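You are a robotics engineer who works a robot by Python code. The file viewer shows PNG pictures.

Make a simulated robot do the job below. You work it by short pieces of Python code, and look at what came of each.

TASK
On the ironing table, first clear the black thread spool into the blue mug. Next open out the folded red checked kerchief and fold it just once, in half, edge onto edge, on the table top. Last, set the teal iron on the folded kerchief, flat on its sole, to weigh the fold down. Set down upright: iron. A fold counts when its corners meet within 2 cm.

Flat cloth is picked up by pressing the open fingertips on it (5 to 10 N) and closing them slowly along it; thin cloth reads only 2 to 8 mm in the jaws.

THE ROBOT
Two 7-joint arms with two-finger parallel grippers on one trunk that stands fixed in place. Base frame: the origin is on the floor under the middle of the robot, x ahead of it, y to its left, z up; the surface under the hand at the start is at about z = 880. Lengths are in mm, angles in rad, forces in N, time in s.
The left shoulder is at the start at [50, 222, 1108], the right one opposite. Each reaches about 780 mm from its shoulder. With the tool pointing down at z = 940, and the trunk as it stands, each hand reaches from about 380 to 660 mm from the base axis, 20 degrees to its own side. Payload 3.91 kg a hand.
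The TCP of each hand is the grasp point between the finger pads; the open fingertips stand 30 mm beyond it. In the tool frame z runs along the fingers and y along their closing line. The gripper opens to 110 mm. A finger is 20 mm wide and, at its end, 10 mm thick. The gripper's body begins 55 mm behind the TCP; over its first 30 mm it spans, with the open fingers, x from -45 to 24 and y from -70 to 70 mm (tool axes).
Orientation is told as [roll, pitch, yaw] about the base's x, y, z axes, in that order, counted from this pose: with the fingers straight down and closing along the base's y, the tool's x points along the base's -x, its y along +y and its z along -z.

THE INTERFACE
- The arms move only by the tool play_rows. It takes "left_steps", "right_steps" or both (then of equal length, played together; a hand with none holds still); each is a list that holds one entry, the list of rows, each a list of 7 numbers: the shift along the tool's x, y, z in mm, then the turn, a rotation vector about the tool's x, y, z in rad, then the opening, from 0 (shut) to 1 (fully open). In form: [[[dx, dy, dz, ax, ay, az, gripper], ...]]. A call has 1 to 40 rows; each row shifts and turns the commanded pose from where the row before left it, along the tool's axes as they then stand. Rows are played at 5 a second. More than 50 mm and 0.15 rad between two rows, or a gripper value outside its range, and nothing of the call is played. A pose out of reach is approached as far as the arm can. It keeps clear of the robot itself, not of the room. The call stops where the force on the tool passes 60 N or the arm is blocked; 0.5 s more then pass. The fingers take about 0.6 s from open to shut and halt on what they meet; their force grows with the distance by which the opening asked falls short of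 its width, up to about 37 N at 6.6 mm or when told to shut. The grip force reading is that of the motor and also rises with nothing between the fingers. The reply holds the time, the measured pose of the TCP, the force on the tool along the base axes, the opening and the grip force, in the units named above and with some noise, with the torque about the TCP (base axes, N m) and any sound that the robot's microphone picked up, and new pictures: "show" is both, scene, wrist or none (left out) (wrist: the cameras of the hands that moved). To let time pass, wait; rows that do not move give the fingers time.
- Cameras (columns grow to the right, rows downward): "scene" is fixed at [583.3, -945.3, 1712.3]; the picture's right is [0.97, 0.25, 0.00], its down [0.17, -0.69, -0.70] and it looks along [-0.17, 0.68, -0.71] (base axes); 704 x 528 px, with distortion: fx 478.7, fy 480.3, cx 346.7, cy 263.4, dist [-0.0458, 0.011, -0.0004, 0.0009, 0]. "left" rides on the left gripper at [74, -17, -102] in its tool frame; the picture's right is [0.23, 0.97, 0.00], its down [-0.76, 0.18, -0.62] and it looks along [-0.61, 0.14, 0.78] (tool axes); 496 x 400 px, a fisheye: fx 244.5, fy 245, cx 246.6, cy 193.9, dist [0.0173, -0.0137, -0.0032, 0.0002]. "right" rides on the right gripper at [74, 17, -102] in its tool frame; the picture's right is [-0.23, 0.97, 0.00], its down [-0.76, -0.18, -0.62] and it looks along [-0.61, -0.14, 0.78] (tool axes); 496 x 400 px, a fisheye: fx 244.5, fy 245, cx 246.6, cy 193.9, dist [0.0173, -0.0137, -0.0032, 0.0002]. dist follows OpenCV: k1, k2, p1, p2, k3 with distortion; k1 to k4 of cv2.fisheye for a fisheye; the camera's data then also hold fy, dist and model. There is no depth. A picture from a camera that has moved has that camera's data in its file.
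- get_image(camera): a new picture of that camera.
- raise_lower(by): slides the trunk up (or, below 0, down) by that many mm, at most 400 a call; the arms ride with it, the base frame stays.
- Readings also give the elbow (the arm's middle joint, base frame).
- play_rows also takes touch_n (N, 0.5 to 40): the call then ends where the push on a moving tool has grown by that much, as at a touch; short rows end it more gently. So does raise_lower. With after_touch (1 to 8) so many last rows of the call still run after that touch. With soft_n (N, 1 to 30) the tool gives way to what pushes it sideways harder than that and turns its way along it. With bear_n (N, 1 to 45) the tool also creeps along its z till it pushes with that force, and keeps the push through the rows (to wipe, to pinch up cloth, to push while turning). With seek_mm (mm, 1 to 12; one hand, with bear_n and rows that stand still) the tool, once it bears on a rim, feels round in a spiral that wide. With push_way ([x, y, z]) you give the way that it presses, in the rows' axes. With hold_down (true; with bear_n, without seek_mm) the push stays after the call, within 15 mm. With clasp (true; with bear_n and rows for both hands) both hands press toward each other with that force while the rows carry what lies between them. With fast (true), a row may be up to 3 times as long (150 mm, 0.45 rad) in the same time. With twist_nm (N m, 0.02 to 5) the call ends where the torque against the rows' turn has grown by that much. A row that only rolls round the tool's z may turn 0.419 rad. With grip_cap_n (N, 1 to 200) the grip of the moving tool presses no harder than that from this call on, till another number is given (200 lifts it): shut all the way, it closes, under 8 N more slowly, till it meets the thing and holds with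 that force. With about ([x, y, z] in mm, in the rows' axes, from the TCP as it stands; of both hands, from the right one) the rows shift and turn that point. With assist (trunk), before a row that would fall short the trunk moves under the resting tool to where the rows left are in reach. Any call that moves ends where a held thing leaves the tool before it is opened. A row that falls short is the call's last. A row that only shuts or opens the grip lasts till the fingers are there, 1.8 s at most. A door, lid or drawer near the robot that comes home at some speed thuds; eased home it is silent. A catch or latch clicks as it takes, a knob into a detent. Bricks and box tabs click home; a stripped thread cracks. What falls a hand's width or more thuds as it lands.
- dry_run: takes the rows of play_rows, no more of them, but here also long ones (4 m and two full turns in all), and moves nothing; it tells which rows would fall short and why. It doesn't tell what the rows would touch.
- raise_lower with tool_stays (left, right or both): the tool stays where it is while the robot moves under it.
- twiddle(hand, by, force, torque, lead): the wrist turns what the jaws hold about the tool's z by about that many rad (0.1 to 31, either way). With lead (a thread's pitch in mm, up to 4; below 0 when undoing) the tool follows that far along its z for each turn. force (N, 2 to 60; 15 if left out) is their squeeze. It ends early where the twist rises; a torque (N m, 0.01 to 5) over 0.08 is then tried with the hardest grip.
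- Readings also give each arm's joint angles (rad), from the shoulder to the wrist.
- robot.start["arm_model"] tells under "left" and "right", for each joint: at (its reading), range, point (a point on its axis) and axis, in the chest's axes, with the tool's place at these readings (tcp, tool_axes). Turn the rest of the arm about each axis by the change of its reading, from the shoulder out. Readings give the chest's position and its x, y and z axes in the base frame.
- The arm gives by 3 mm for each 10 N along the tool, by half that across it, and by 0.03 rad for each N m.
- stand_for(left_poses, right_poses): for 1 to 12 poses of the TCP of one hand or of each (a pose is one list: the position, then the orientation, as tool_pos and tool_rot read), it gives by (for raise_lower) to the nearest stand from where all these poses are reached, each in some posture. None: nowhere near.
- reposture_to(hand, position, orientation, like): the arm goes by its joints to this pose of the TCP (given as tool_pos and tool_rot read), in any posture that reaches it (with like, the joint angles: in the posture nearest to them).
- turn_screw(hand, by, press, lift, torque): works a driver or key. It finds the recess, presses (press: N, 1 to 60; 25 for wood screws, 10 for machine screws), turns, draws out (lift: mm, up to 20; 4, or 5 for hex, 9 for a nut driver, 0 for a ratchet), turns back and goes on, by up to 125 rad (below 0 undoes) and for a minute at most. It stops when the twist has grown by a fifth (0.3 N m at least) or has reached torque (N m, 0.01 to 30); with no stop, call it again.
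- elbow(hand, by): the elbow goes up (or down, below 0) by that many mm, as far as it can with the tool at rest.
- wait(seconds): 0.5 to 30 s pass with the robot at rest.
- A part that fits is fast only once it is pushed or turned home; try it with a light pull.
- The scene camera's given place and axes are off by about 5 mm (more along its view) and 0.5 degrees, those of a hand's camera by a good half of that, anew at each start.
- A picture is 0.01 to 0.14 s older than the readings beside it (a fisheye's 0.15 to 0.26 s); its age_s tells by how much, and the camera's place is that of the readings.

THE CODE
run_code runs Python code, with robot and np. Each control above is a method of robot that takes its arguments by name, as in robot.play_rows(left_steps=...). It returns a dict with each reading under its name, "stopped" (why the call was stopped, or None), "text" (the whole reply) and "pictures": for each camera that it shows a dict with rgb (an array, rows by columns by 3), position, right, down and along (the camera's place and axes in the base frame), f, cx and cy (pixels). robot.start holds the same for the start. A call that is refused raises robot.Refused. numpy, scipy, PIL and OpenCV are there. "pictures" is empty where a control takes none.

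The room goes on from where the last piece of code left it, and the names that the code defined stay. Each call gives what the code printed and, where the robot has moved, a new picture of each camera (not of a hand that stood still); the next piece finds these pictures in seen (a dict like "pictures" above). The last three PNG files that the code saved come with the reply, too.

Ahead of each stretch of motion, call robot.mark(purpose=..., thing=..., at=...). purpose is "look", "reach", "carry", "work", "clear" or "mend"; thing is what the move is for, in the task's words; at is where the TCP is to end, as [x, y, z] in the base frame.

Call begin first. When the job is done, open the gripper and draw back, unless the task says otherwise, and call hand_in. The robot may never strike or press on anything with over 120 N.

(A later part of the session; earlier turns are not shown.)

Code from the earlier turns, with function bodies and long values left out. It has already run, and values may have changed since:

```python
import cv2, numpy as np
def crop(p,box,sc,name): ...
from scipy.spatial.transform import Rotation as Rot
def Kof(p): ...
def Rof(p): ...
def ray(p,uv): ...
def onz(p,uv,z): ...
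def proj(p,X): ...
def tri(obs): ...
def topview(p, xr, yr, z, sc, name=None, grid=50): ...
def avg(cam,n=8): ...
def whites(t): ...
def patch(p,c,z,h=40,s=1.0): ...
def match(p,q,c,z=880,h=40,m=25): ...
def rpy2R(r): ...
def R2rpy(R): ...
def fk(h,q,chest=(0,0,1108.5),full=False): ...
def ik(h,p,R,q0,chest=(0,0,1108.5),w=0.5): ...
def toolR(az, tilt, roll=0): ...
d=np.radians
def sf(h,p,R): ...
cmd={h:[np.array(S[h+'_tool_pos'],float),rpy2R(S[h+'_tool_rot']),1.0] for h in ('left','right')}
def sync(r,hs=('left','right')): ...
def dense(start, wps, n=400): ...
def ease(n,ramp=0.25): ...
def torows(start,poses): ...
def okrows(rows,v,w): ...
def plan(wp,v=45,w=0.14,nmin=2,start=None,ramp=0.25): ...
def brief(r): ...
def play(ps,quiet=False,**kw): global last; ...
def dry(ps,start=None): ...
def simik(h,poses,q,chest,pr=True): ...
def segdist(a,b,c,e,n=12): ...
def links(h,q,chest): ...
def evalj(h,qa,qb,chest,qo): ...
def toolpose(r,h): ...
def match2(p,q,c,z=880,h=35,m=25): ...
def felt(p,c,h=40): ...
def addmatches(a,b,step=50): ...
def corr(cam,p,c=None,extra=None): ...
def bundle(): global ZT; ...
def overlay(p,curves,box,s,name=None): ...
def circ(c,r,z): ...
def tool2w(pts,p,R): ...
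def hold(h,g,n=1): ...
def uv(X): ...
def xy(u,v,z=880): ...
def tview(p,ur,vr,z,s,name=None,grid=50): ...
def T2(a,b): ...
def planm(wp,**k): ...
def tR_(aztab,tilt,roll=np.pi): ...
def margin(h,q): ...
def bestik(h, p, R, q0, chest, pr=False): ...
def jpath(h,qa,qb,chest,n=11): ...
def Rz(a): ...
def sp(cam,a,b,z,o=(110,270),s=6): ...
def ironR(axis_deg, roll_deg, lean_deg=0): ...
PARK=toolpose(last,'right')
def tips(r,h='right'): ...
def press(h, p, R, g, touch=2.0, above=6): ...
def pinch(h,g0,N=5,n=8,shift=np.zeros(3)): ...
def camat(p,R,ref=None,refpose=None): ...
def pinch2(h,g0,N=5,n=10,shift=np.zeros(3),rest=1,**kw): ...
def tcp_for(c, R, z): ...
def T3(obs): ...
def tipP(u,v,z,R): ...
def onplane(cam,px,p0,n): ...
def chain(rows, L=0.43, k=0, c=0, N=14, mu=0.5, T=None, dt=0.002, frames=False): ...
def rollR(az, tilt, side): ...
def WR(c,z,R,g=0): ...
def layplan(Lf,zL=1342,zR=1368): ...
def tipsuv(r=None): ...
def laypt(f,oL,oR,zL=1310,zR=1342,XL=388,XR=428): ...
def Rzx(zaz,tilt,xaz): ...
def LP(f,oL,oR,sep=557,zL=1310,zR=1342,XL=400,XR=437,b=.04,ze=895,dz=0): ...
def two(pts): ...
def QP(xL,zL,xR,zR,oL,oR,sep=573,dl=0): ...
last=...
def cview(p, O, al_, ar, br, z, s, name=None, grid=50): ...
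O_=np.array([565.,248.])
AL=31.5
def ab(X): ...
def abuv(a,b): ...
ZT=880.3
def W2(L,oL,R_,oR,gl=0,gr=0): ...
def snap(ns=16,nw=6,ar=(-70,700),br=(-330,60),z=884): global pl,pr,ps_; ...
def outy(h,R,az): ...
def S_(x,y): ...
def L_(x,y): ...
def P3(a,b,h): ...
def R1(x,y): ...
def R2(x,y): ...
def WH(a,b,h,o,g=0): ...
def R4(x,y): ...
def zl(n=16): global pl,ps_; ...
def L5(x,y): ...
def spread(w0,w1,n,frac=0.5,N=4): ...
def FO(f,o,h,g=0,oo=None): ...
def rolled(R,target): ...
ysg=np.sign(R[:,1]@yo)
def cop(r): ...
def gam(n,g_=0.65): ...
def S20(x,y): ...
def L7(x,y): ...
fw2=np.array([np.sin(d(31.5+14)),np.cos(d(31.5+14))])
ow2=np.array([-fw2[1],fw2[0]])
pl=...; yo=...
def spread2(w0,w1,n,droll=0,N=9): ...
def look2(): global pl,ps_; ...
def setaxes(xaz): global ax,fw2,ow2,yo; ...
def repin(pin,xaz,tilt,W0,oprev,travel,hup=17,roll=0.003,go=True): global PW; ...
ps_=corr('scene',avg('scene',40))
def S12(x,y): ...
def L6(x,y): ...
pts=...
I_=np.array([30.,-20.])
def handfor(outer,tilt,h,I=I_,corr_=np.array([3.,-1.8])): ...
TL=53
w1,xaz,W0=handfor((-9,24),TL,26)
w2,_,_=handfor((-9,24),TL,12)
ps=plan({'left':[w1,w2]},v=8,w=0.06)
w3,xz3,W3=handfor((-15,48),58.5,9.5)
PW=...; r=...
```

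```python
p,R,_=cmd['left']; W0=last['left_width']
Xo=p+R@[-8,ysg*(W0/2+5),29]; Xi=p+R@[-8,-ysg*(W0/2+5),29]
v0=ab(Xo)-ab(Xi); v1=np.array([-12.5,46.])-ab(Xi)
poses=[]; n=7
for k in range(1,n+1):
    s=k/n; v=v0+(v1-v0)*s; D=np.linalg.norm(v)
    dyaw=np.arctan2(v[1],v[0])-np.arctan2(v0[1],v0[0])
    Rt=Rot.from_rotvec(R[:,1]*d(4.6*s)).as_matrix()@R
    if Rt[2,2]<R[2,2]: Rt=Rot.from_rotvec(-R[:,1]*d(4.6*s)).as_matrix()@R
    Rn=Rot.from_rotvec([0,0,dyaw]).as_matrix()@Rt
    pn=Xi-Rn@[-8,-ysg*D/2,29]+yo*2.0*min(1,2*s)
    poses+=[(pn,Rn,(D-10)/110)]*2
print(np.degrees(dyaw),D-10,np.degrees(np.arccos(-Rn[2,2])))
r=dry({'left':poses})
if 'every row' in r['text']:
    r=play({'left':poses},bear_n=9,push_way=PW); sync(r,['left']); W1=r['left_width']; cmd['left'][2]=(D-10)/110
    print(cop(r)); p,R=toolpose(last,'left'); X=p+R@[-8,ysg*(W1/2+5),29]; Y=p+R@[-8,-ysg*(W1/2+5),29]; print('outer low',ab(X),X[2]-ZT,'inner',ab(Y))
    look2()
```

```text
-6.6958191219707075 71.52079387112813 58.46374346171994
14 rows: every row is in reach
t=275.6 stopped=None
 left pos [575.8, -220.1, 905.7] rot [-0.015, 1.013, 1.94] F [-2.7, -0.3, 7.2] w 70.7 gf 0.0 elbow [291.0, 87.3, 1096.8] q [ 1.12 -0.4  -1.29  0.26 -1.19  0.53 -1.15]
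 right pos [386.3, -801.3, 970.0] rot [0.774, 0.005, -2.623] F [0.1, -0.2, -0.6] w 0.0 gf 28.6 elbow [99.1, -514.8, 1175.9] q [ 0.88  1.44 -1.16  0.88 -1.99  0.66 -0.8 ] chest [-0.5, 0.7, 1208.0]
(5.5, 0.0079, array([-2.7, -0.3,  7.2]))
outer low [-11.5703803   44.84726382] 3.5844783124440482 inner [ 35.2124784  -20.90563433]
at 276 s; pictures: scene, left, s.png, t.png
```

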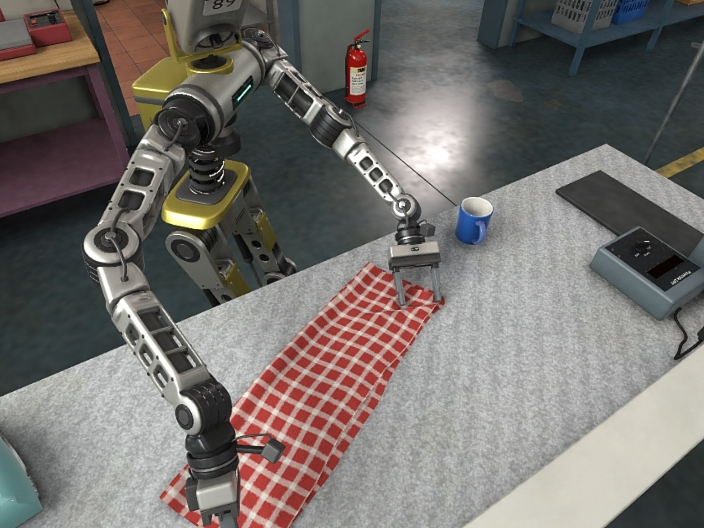

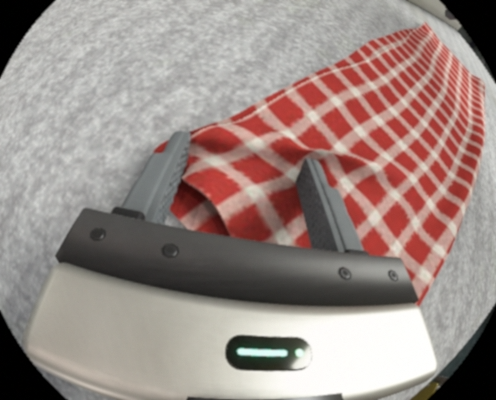

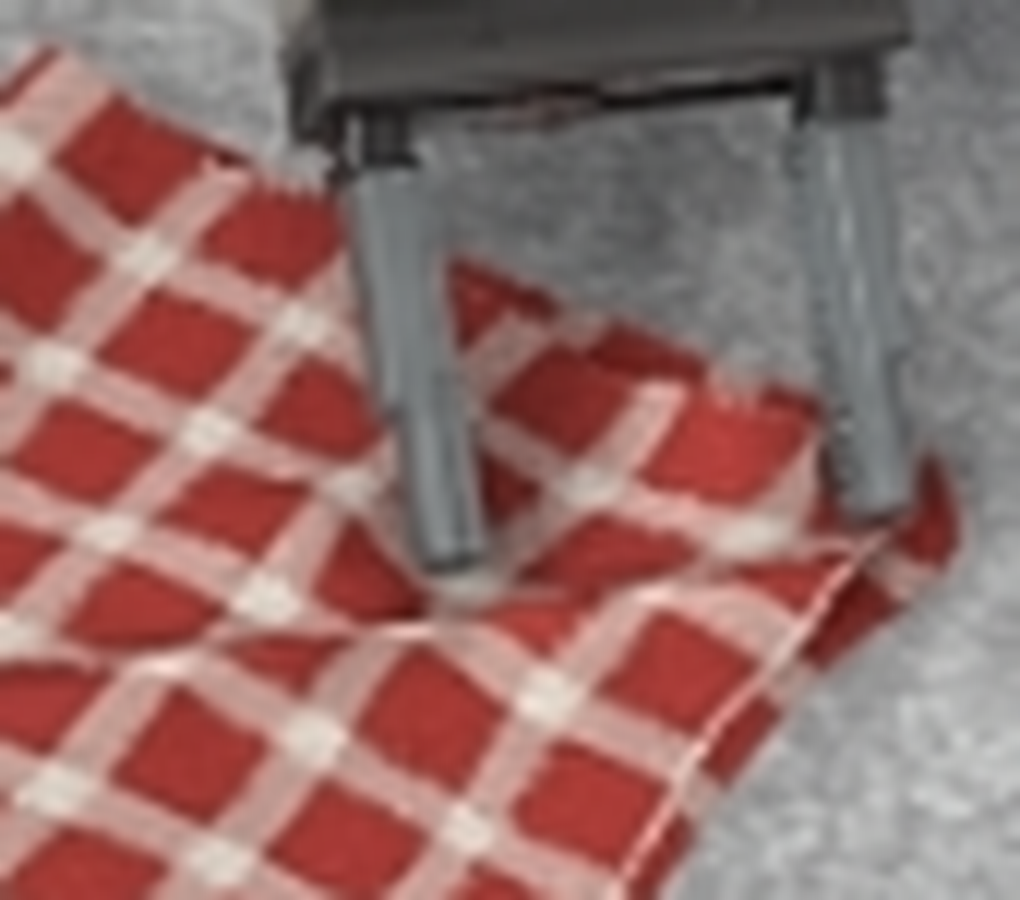

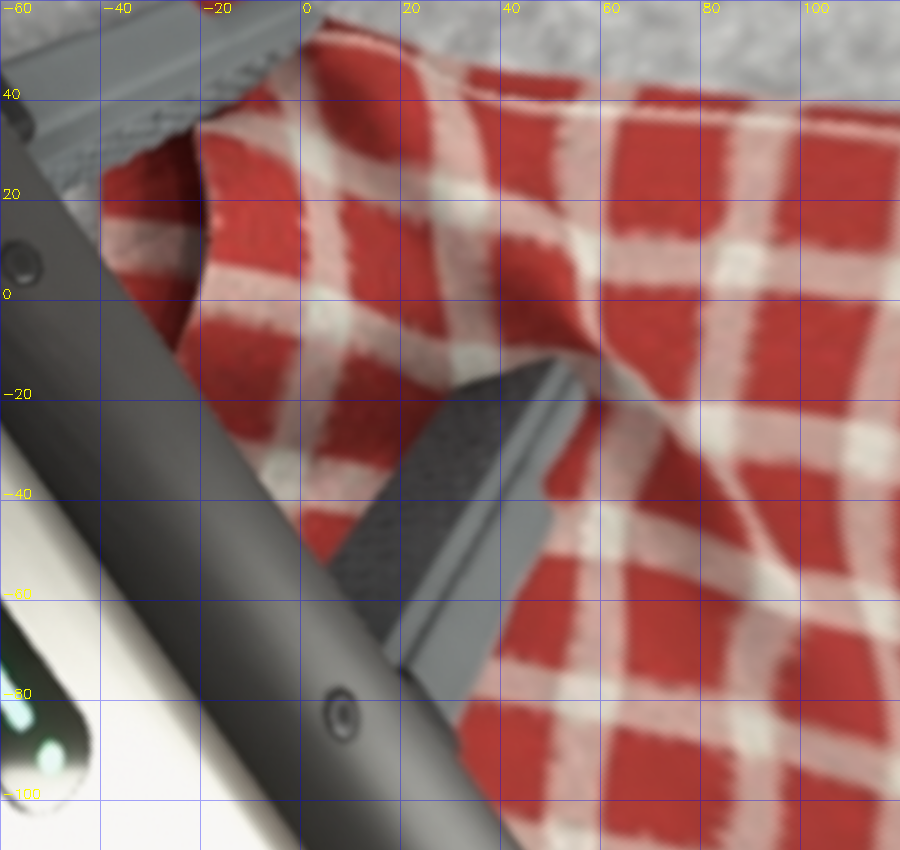

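```python
sync(last,['left']); g0=last['left_width']/110; cmd['left'][2]=g0
t0=ab(tipsuv()[0]); setaxes(-24)
wp=[WH(*(t0-2*fw2),24,(-24,57,-24),g0),WH(*(t0-14*fw2-4*ow2),55,(-22,50,-22),0.3)]
ps=plan({'left':wp},v=16,w=0.07)
r=dry(ps)
if 'every row' in r['text']:
    robot.mark(purpose='clear',thing='red checked kerchief',at=[float(x) for x in wp[-1][0]])
    r=play(ps)
    ps_=corr('scene',avg('scene',40)); pl=corr('left',avg('left',16))
    crop(ps_,(405,278,450,318),22,'s.png'); gam('s.png',.8); crop(pl,(150,90,260,190),9,'w.png'); cview(pl,O_,AL,(-60,120),(-90,80),ZT+4,5,'t.png',grid=20);
```

```text
tips [(array([586. , 242.1]), np.float64(889.8)), (array([ 860.3, -298.1]), np.float64(948.5))] sep 608.7
5 rows: every row is in reach
t=277.1 stopped=None
 left pos [569.4, -206.6, 950.7] rot [0.007, 0.857, 1.982] F [0.2, -0.5, 0.5] w 32.7 gf 0.1 elbow [323.4, 132.8, 1130.5] q [ 1.3  -0.22 -1.59  0.67 -1.41  0.58 -0.47]
 right pos [386.9, -801.4, 969.7] rot [0.774, 0.005, -2.623] F [0.7, -0.3, -0.4] w 0.0 gf 28.6 elbow [99.1, -514.8, 1175.9] q [ 0.88  1.44 -1.16  0.88 -1.99  0.66 -0.8 ] chest [-0.5, 0.6, 1207.6]
at 277 s; pictures: scene, left, s.png, w.png, t.png
```

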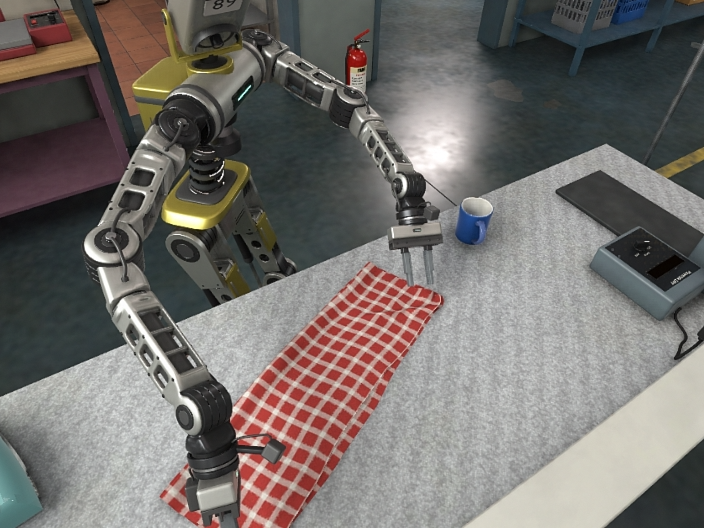

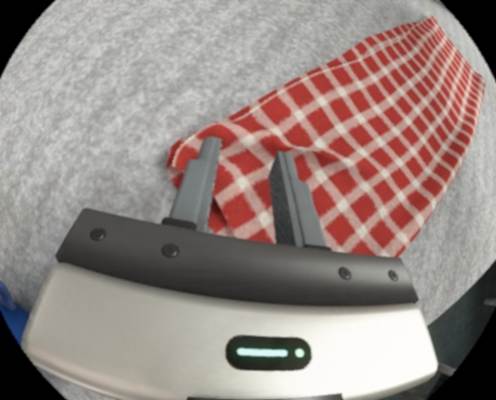

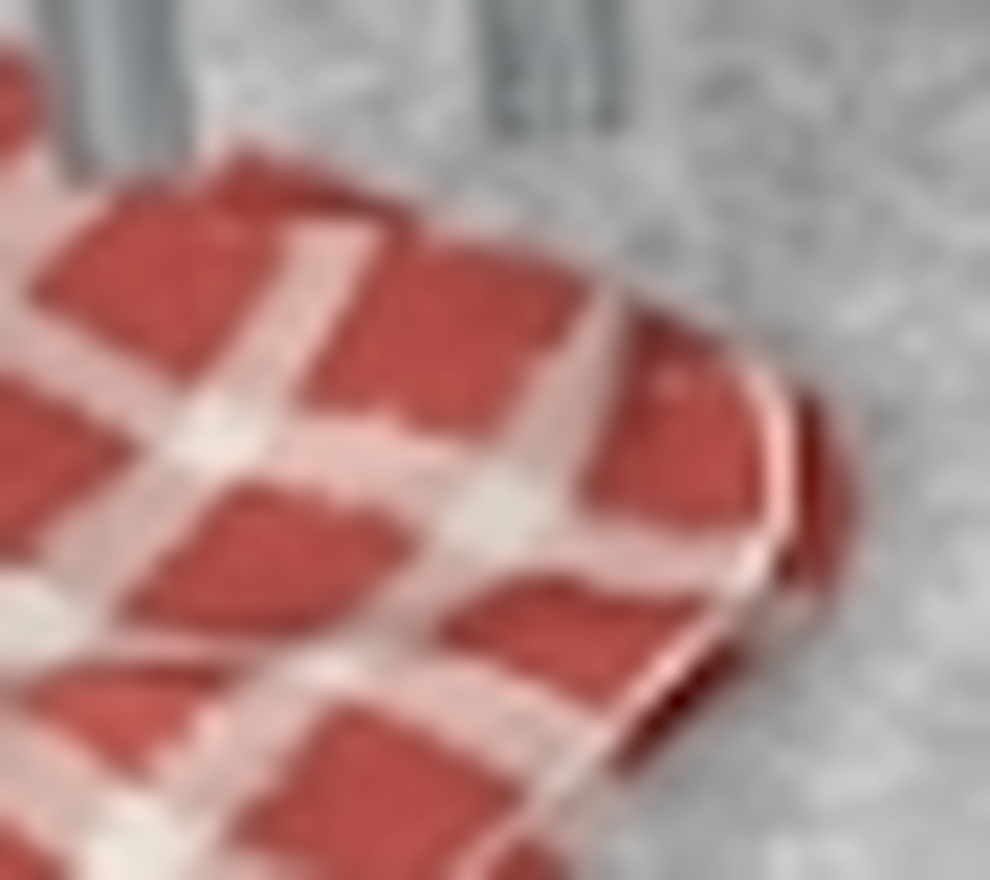

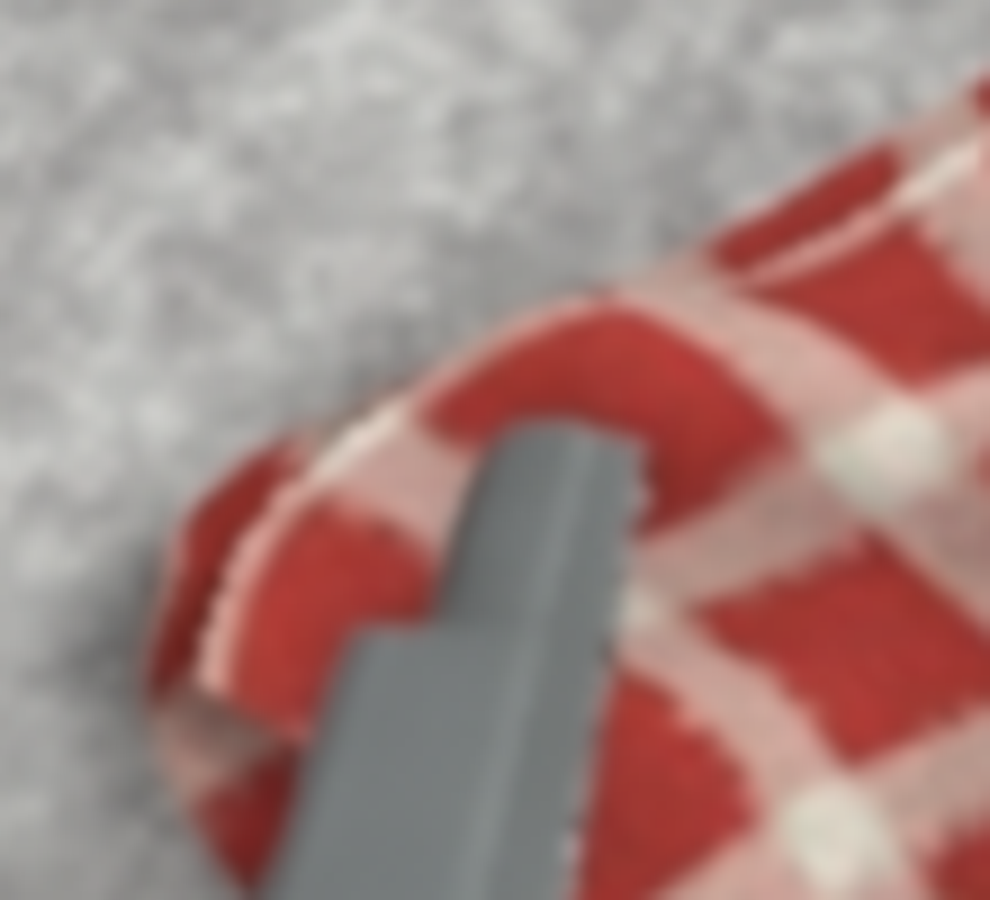

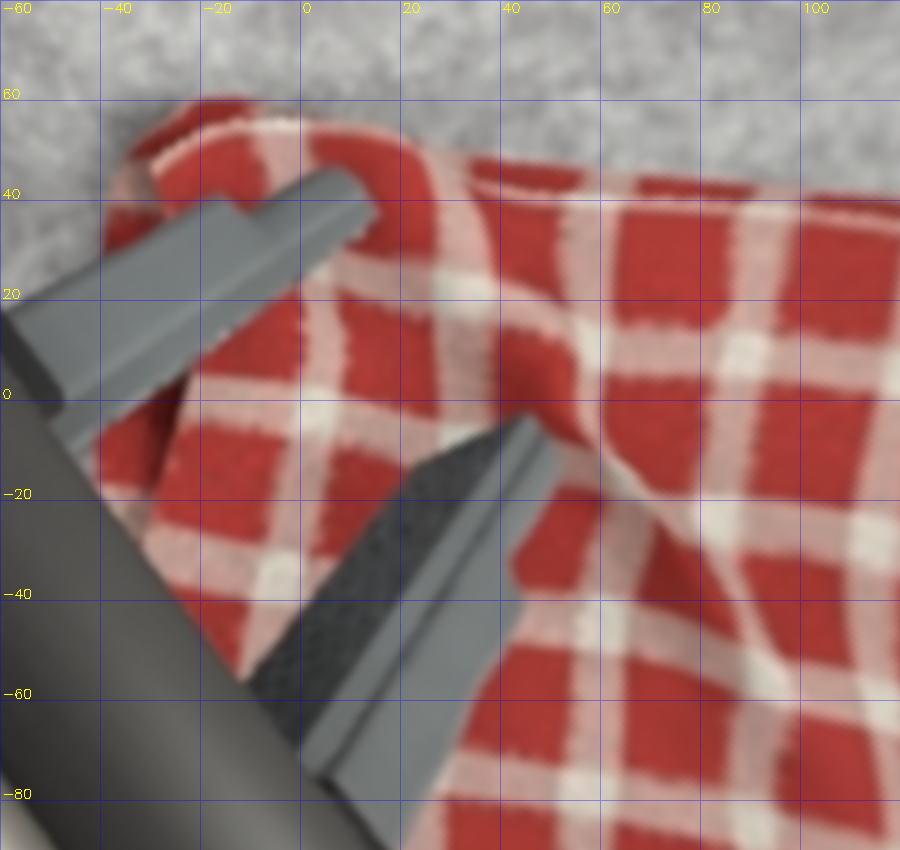

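```python
def S22(x,y): return (x/22+405-.5,y/22+278-.5)
def L9(x,y): return (x/9+150-.5,y/9+90-.5)
pts={'top tip':((735,352),(203,692)),'top hem S1':((750,578),(355,432)),'T12S1':((222,432),(830,838)),'T13S2':((335,668),(885,458)),'low round':((848,470),(175,560)),'low round2':((800,385),(148,690))}
for k,(s1,l1) in pts.items():
    X,res=tri([(ps_,S22(*s1)),(pl,L9(*l1))]); print(k,np.round(ab(X),1),'h %.1f'%(X[2]-ZT),np.round(res,1))
pr5=corr('right',avg('right',16))
cview(pr5,O_,AL,(460,680),(-150,30),ZT+6,4,'w.png',grid=20)
cview(ps_,O_,AL,(-90,700),(-300,90),884,1.8,'t.png');crop(pr5,(160,60,250,150),11,'s.png')
```

```text
top tip [-29.9  42.3] h 9.5 [2.4 2.4]
top hem S1 [-3.8 53.1] h 7.0 [1.9 1.9]
T12S1 [ 2.5 -2.8] h 5.2 [0.9 0.9]
T13S2 [29.9 19.5] h 9.8 [0.8 0.8]
low round [-23.8  56.2] h 4.6 [1.2 1.2]
low round2 [-33.2  48.3] h 4.0 [1.6 1.6]
at 277 s; pictures: w.png, t.png, s.png
```

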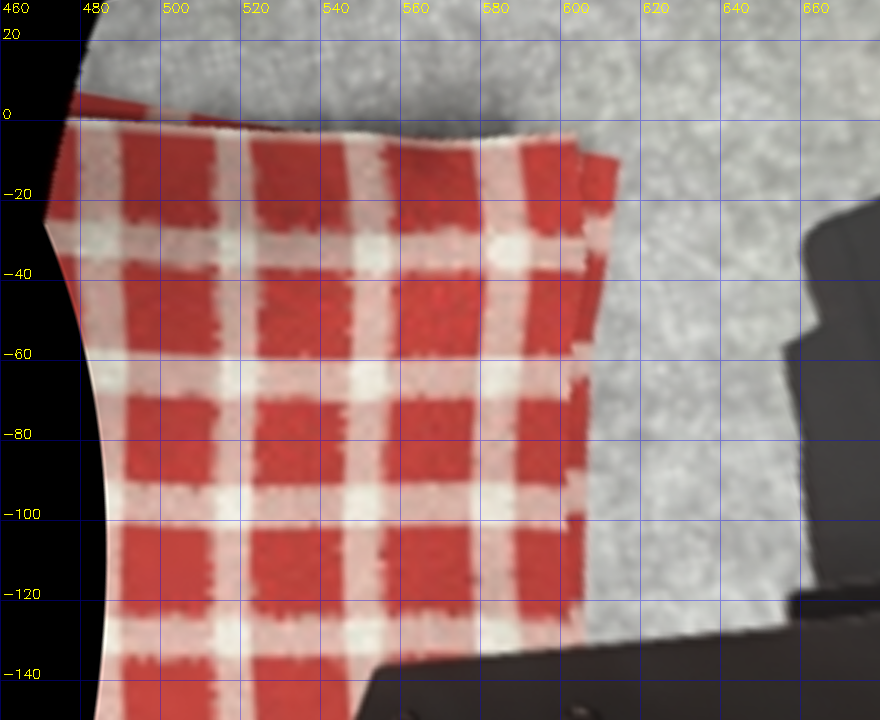

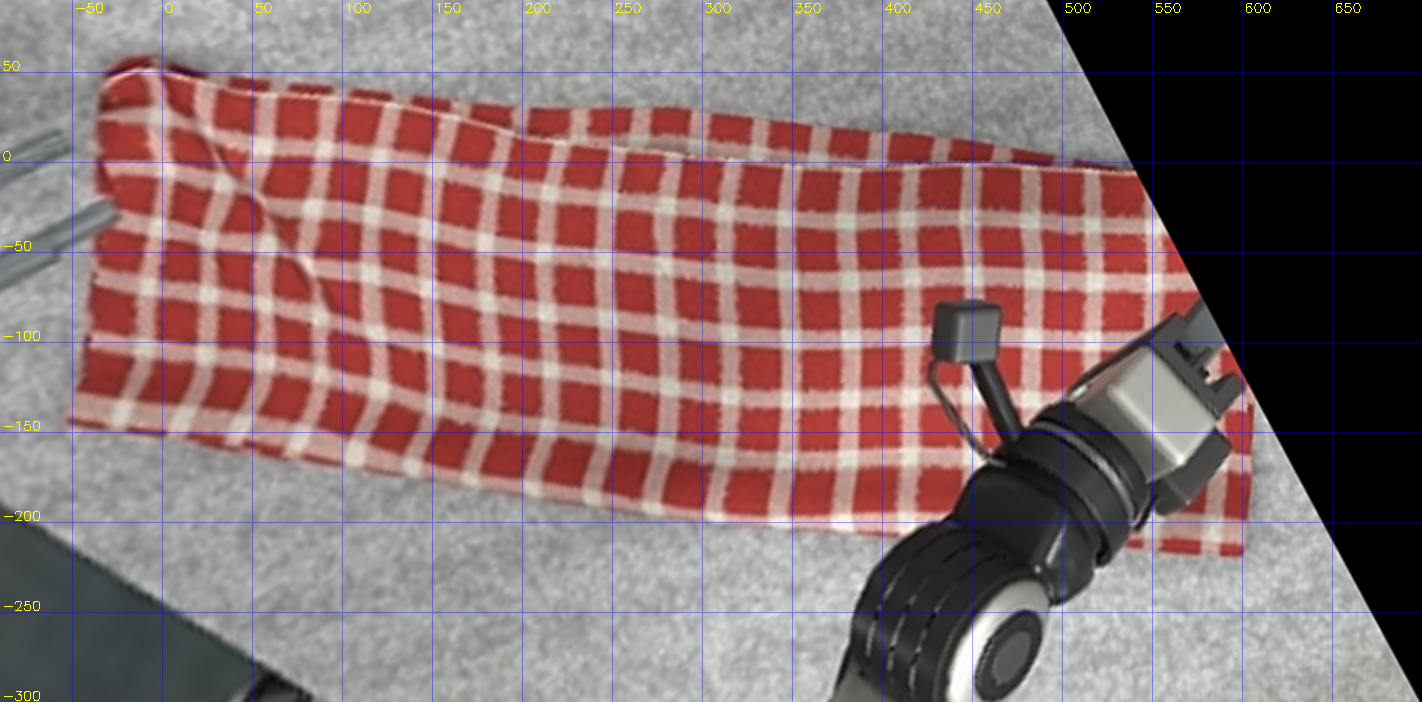

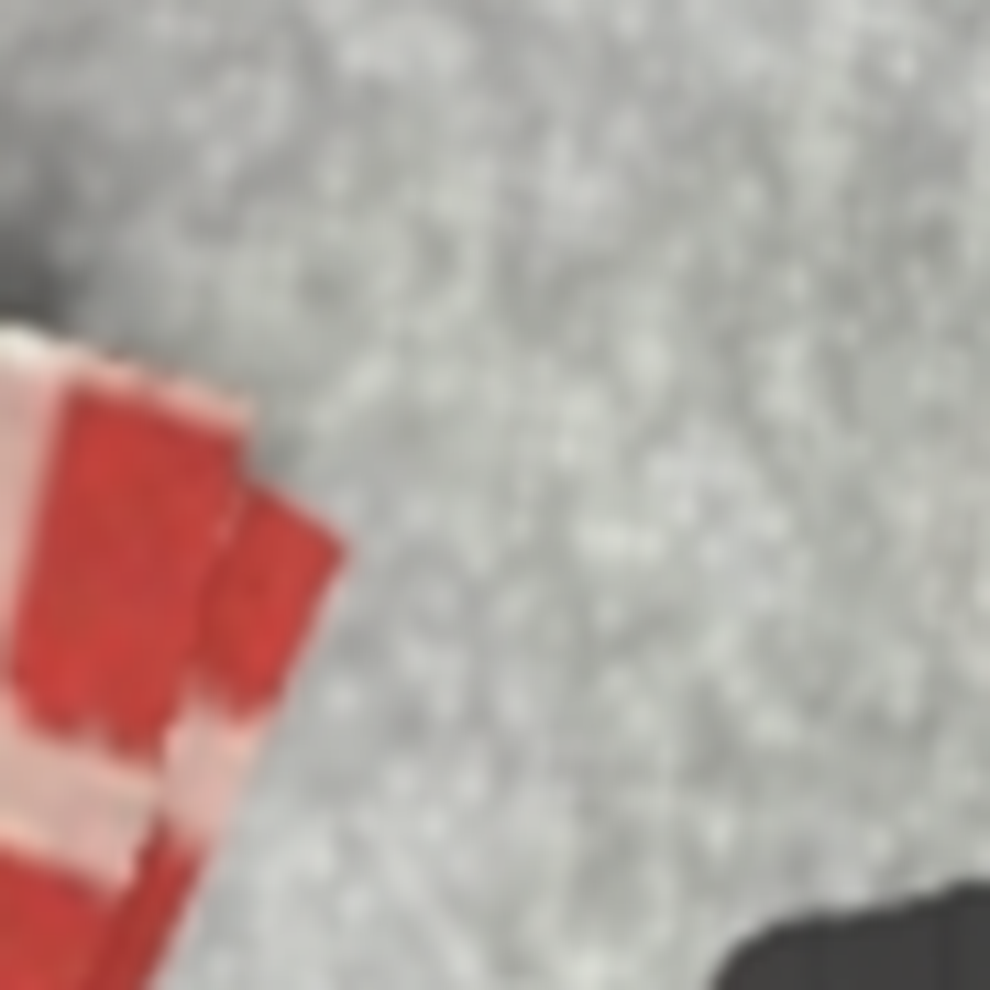

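```python
sync(last); cmd['left'][2]=0.3; cmd['right'][2]=0
Pg,Rg=PARK[0].copy(),PARK[1].copy(); print(Pg,np.round(Rg,3))
hd=xy(np.cos(d(8.2)),np.sin(d(8.2)),0)
G=Pg-20*hd; PRE=G-95*Rg[:,2]
print('grasp',uv(G),G[2],'pre',uv(PRE),PRE[2])
wr=[WR((800,-360),ZT+150,Rzx(-17,35,68),0.3)]
wl=[WR((430,290),ZT+170,Rzx(-25,30,-35),0.6)]
ps=plan({'right':wr,'left':wl},v=36,w=0.1); print(len(ps['left']))
r=dry(ps)
if 'every row' in r['text']:
    robot.mark(purpose='clear',thing='red checked kerchief',at=[float(x) for x in wr[-1][0]])
    r=play(ps)
    pr6=corr('right',avg('right',24)); pl6=corr('left',avg('left',24)); ps_=corr('scene',avg('scene',30))
    c=proj(pr6,P3(605,-10,4)); print(c); BX=(int(c[0])-35,int(c[1])-35); crop(pr6,(BX[0],BX[1],BX[0]+70,BX[1]+70),14,'s.png')
    c=proj(pl6,P3(-20,45,4)); print(c); BL=(int(c[0])-35,int(c[1])-35); crop(pl6,(BL[0],BL[1],BL[0]+70,BL[1]+70),14,'w.png')
    crop(pr5,(145,70,215,140),14,'t.png')
```

```text
[ -67.  -810.9 1007.1] [[ 0.804 -0.553 -0.217]
 [-0.594 -0.755 -0.276]
 [-0.011  0.351 -0.936]]
grasp [ 506.74830184 -623.17459893] 1007.1 pre [ 502.73930018 -590.02467309] 1096.0382388061505
7
7 rows: every row is in reach
t=279.1 stopped=None
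 left pos [502.4, -85.8, 1076.1] rot [-0.116, 0.513, 1.684] F [-0.2, -0.4, 0.7] w 69.0 gf 0.0 elbow [341.1, 269.0, 1244.7] q [ 1.7   0.21 -1.65  1.4  -1.41  1.01 -0.25]
 right pos [304.6, -805.7, 1058.0] rot [0.611, 0.041, -2.712] F [0.1, 0.5, 0.0] w 33.3 gf 0.0 elbow [41.3, -517.0, 1232.1] q [ 0.93  1.71 -1.07  1.04 -1.73  0.95 -0.96] chest [-0.5, 0.5, 1207.7]
[169.89638786  23.83227259]
[197.78349857  51.47171099]
at 279 s; pictures: scene, right, left, s.png, w.png, t.png
```

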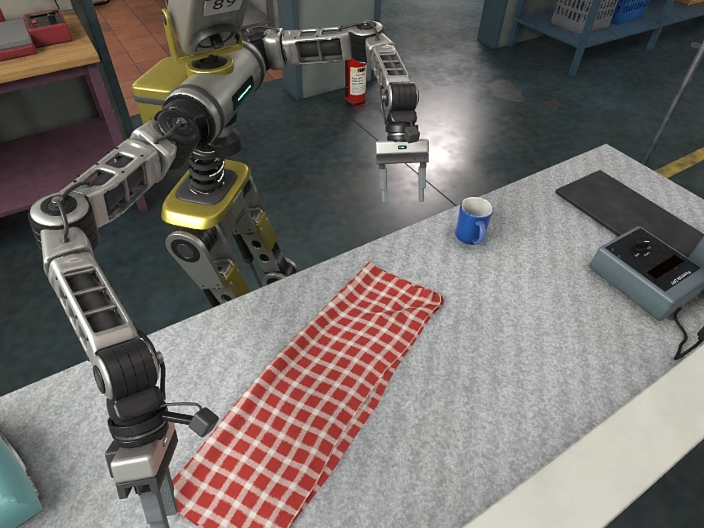

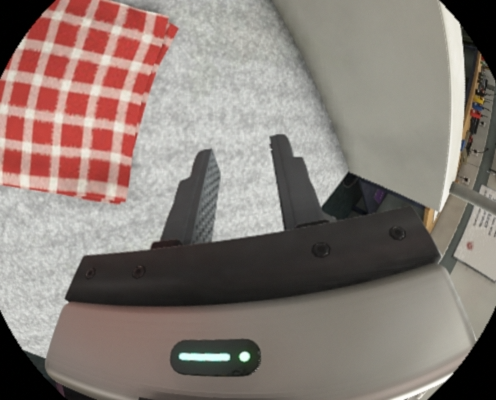

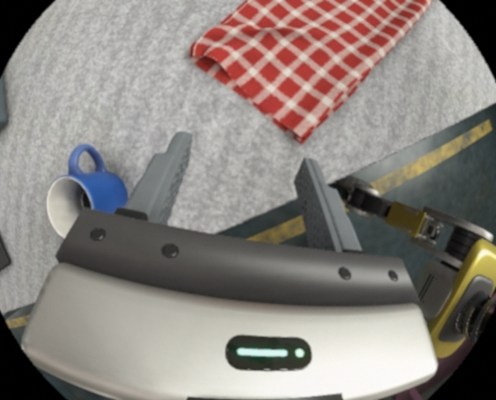

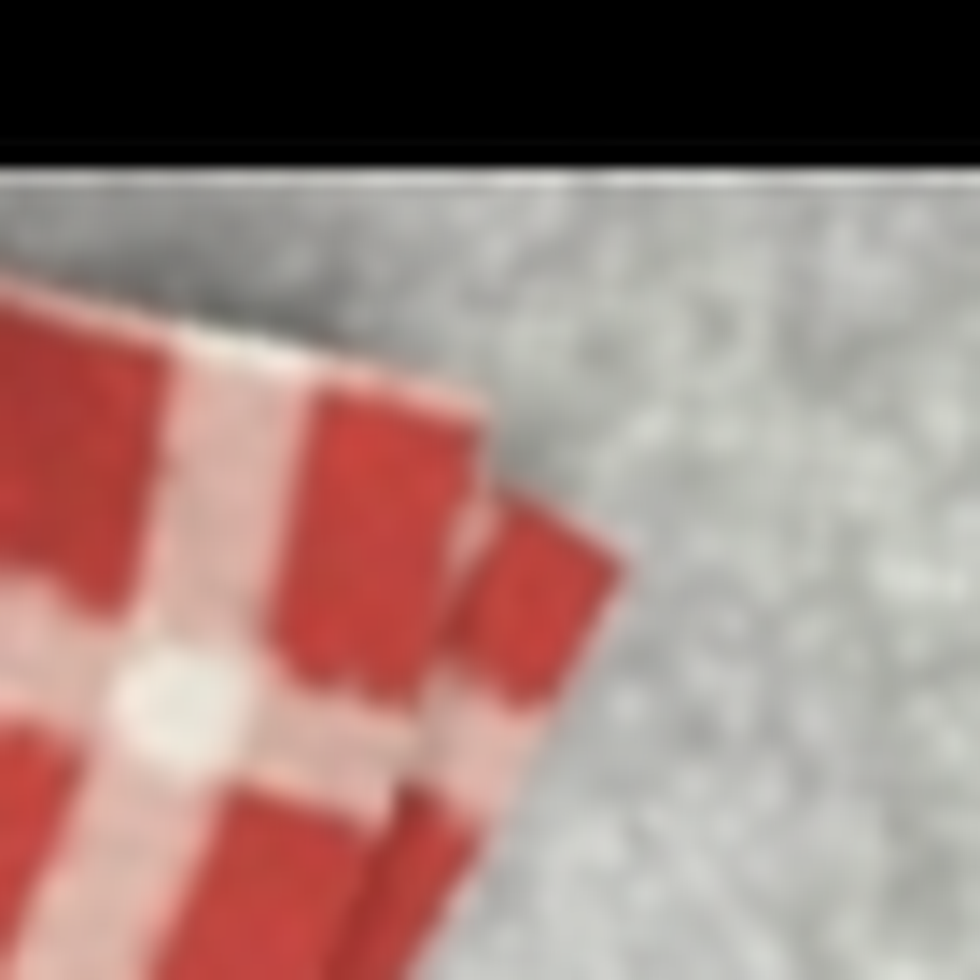

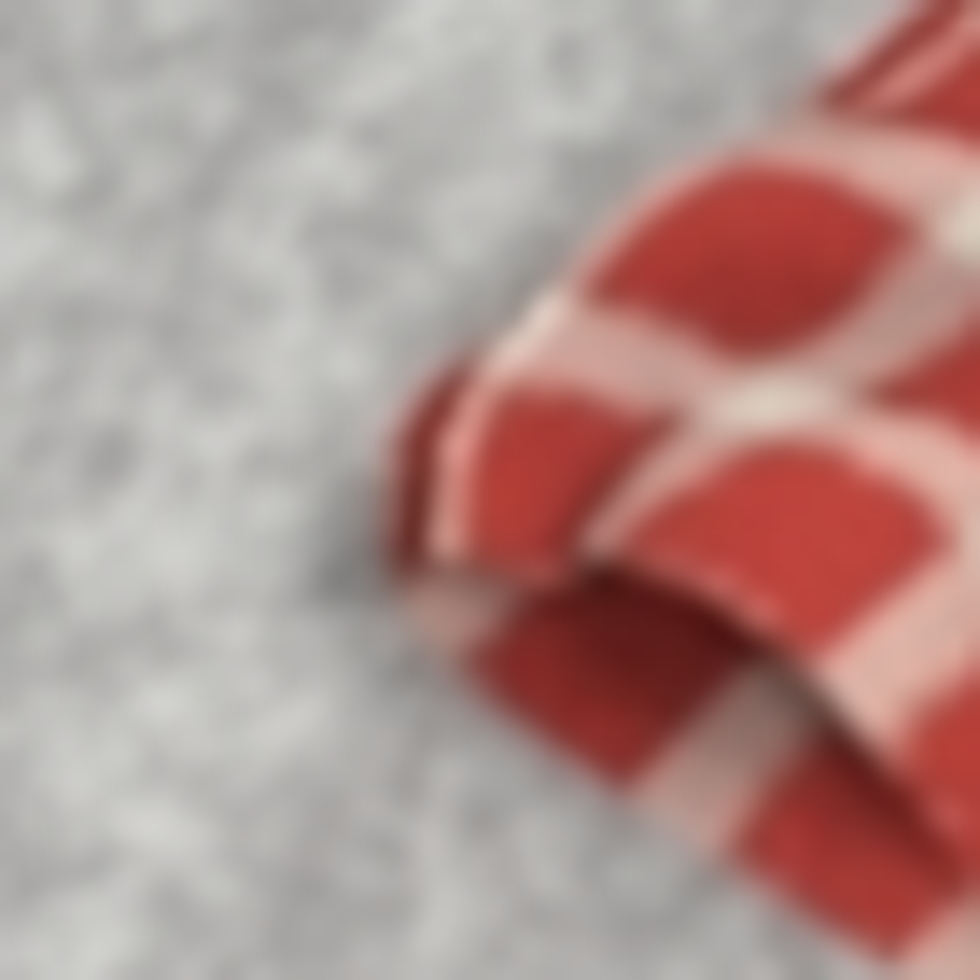

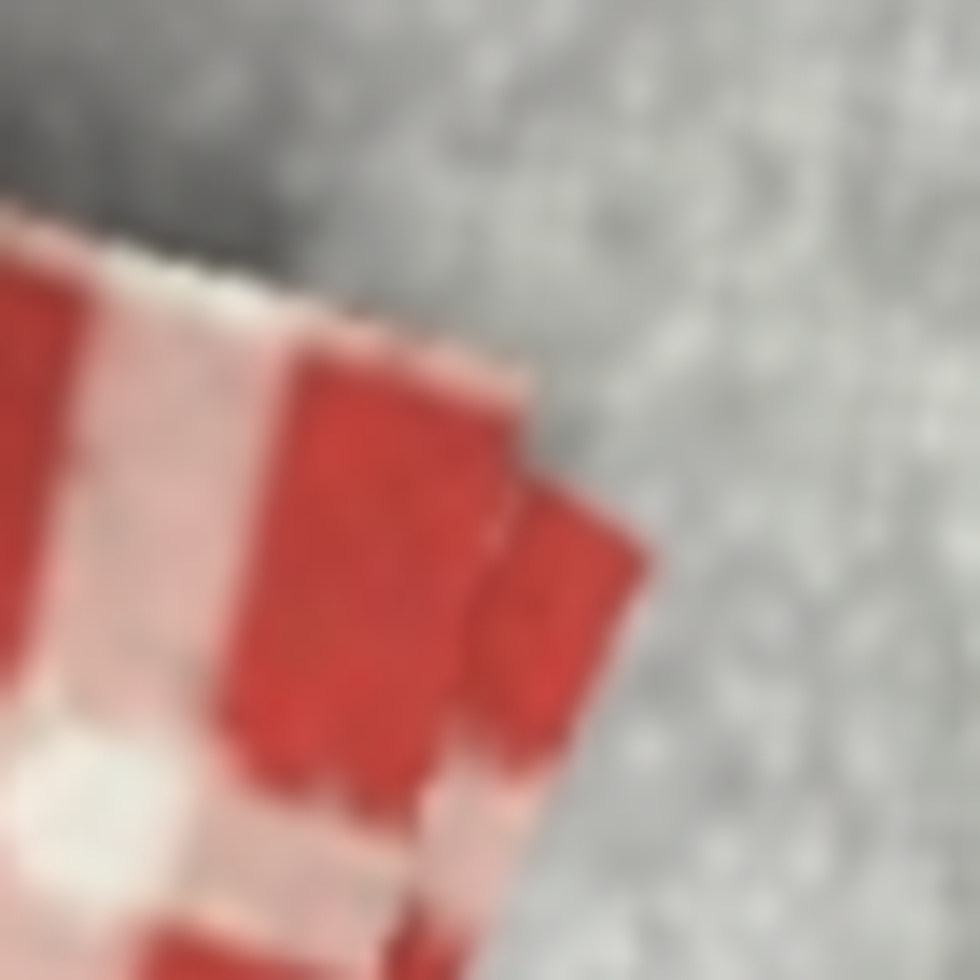

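```python
def A5(x,y): return (x/14+145-.5,y/14+70-.5)
def A6(x,y): return (x/14+BX[0]-.5,y/14+BX[1]-.5)
o={}
for k,(s1,l1) in {'top':((540,372),(492,398)),'low':((657,557),(632,565)),'T13S19':((105,815),(180,705)),'hemS19':((190,285),(243,348))}.items():
    X,res=tri([(pr5,A5(*s1)),(pr6,A6(*l1))]); o[k]=X; print(k,np.round(ab(X),1),'h %.1f'%(X[2]-ZT),np.round(res,1))
print('right gap',np.linalg.norm(o['top']-o['low']),np.linalg.norm((o['top']-o['low'])[:2]))
def B6(x,y): return (x/14+BL[0]-.5,y/14+BL[1]-.5)
X,res=tri([(pl,L9(203,692)),(pl6,B6(435,565))]); print('left top',np.round(ab(X),1),X[2]-ZT,res)
X,res=tri([(pl,L9(203,692)),(pl6,B6(435,565)),(ps_,S22(735,352))]); print('left top',np.round(ab(X),1),X[2]-ZT,res)
for q in ((385,520),(392,460),(420,400)): print('low rim',np.round(ab(onz(pl6,B6(*q),ZT+3)),1))
```

```text
top [598.7  -5.1] h 15.5 [0.8 0.8]
low [616.7  -9.9] h 2.5 [0.6 0.6]
T13S19 [586.3 -33.5] h 7.7 [1.1 1.1]
hemS19 [579.8  -7. ] h 12.9 [0.6 0.6]
right gap 22.63017480699913 18.547235606172848
left top [-30.9  44.1] 11.017965491153518 [np.float64(0.01553495668555603), np.float64(0.015534956685404057)]
left top [-30.1  43. ] 9.921120701905693 [np.float64(1.5760862275572582), np.float64(1.588013154521415), np.float64(3.1600028341688087)]
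low rim [-27.5  55.2]
low rim [-21.7  58.8]
low rim [-14.7  60.6]
at 279 s; pictures: none, as the robot has not moved
```

```python
sync(last,['right']); cmd['right'][2]=0.3
oP=(-6,44,-6); dg=np.array([np.sin(d(37.5)),np.cos(d(37.5))]); cx_=np.array([dg[1],-dg[0]])
Tt=np.array([598.7,-5.1]); gc=Tt-13*dg+5.8*dg
wp=[WH(*(gc-25*dg),95,(-11,40,25),0.4),WH(*(gc-8*dg),45,oP,0.42)]
ps=plan({'right':wp},v=30,w=0.14); print(len(ps['right']))
r=dry({'right':ps['right']+[WH(*gc,12.5,oP,0.4),WH(*(gc+[20,-5]),14,oP,0)]})
if 'every row' in r['text']:
    robot.mark(purpose='mend',thing='red checked kerchief: right top corner',at=[float(x) for x in WH(*gc,12.5,oP)[0]])
    r=play(ps); print([np.round(ab(t),1) for t in tipsuv()])
    pr7=corr('right',avg('right',16)); crop(pr7,(180,100,300,220),8,'w.png'); cview(pr7,O_,AL,(520,660),(-90,40),ZT+10,7,'t.png',grid=20);
```

```text
13
15 rows: every row is in reach
t=282.1 stopped=None
 left pos [502.5, -85.8, 1076.1] rot [-0.122, 0.514, 1.68] F [0.1, -0.6, -0.3] w 66.0 gf 0.1 elbow [341.1, 269.0, 1244.7] q [ 1.7   0.21 -1.65  1.4  -1.41  1.01 -0.25]
 right pos [404.3, -777.0, 944.2] rot [-0.001, 0.764, 2.247] F [-0.4, 0.9, 0.2] w 45.2 gf 0.1 elbow [101.0, -513.5, 1171.7] q [ 0.76  1.42 -1.08  0.92 -1.91  0.57  0.64] chest [-0.4, 0.5, 1207.7]
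tips [(array([429.4, 288.7]), np.float64(1050.2)), (array([ 856.2, -265. ]), np.float64(922.5))] sep 710.6
[array([-105.5,  -94.3]), array([589.6, -19.8])]
at 282 s; pictures: scene, right, left, w.png, t.png
```

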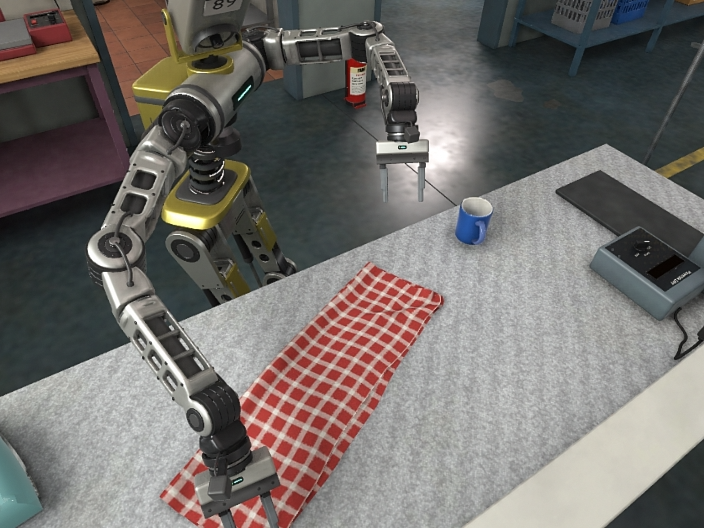

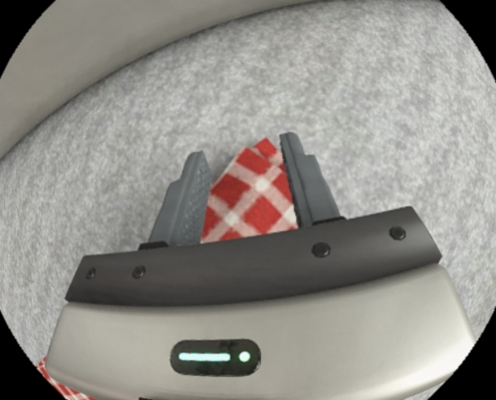

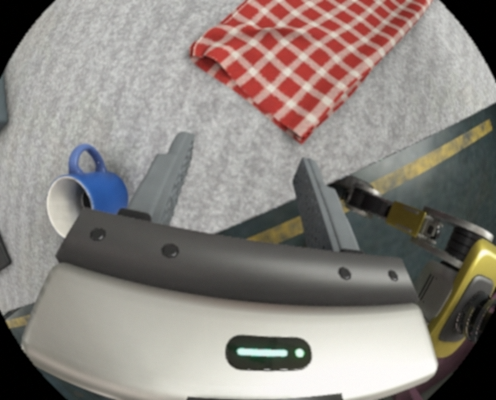

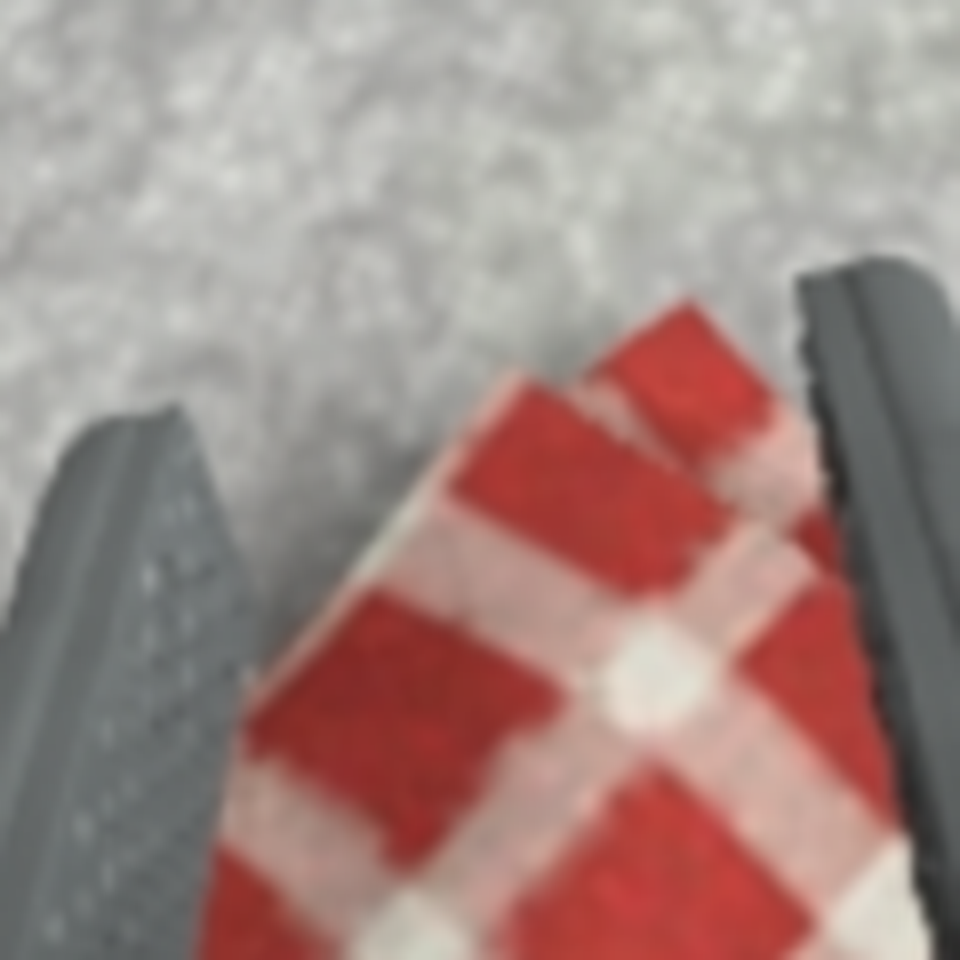

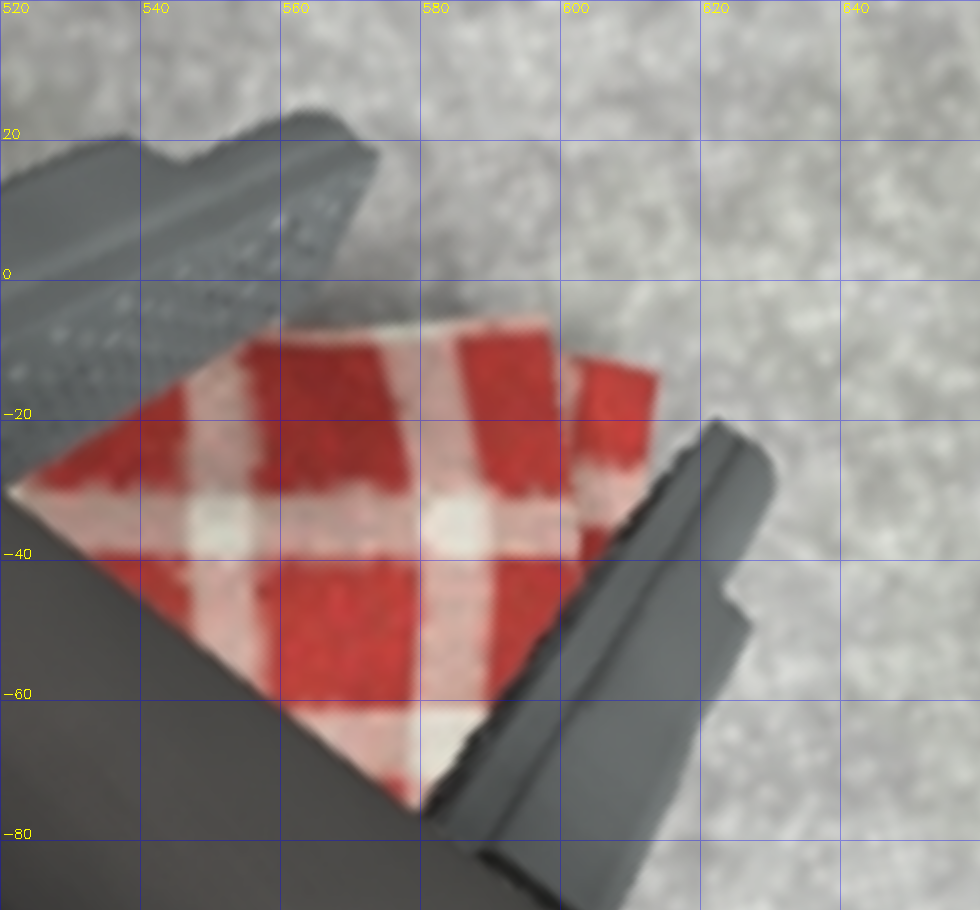

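```python
def A7(x,y): return (x/8+180-.5,y/8+100-.5)
for k,(s1,l1,m1) in {'top':((540,372),(492,398),(517,362)),'low':((657,557),(632,565),(690,297)),'T13S19':((105,815),(180,705),(655,680)),'hemS19':((190,285),(243,348),(395,525)),'T13edge':((405,925),(400,775),(785,542))}.items():
    X,res=tri([(pr5,A5(*s1)),(pr6,A6(*l1)),(pr7,A7(*m1))]); o[k]=X; print(k,np.round(ab(X),1),'h %.1f'%(X[2]-ZT),np.round(res,1))
print('right gap',np.linalg.norm(o['top']-o['low']),np.linalg.norm((o['top']-o['low'])[:2]))
```

```text
top [598.5  -5.7] h 15.6 [1.3 0.3 1.1]
low [616.  -10.6] h 3.5 [1.2 0.2 1. ]
T13S19 [585.5 -34.1] h 9.4 [1.6 0.6 1.1]
hemS19 [579.7  -7.2] h 12.9 [0.9 0.4 0.5]
T13edge [602.7 -35.1] h 12.5 [1.5 0.5 1. ]
right gap 21.845952248370192 18.136474203132504
at 282 s; pictures: none, as the robot has not moved
```

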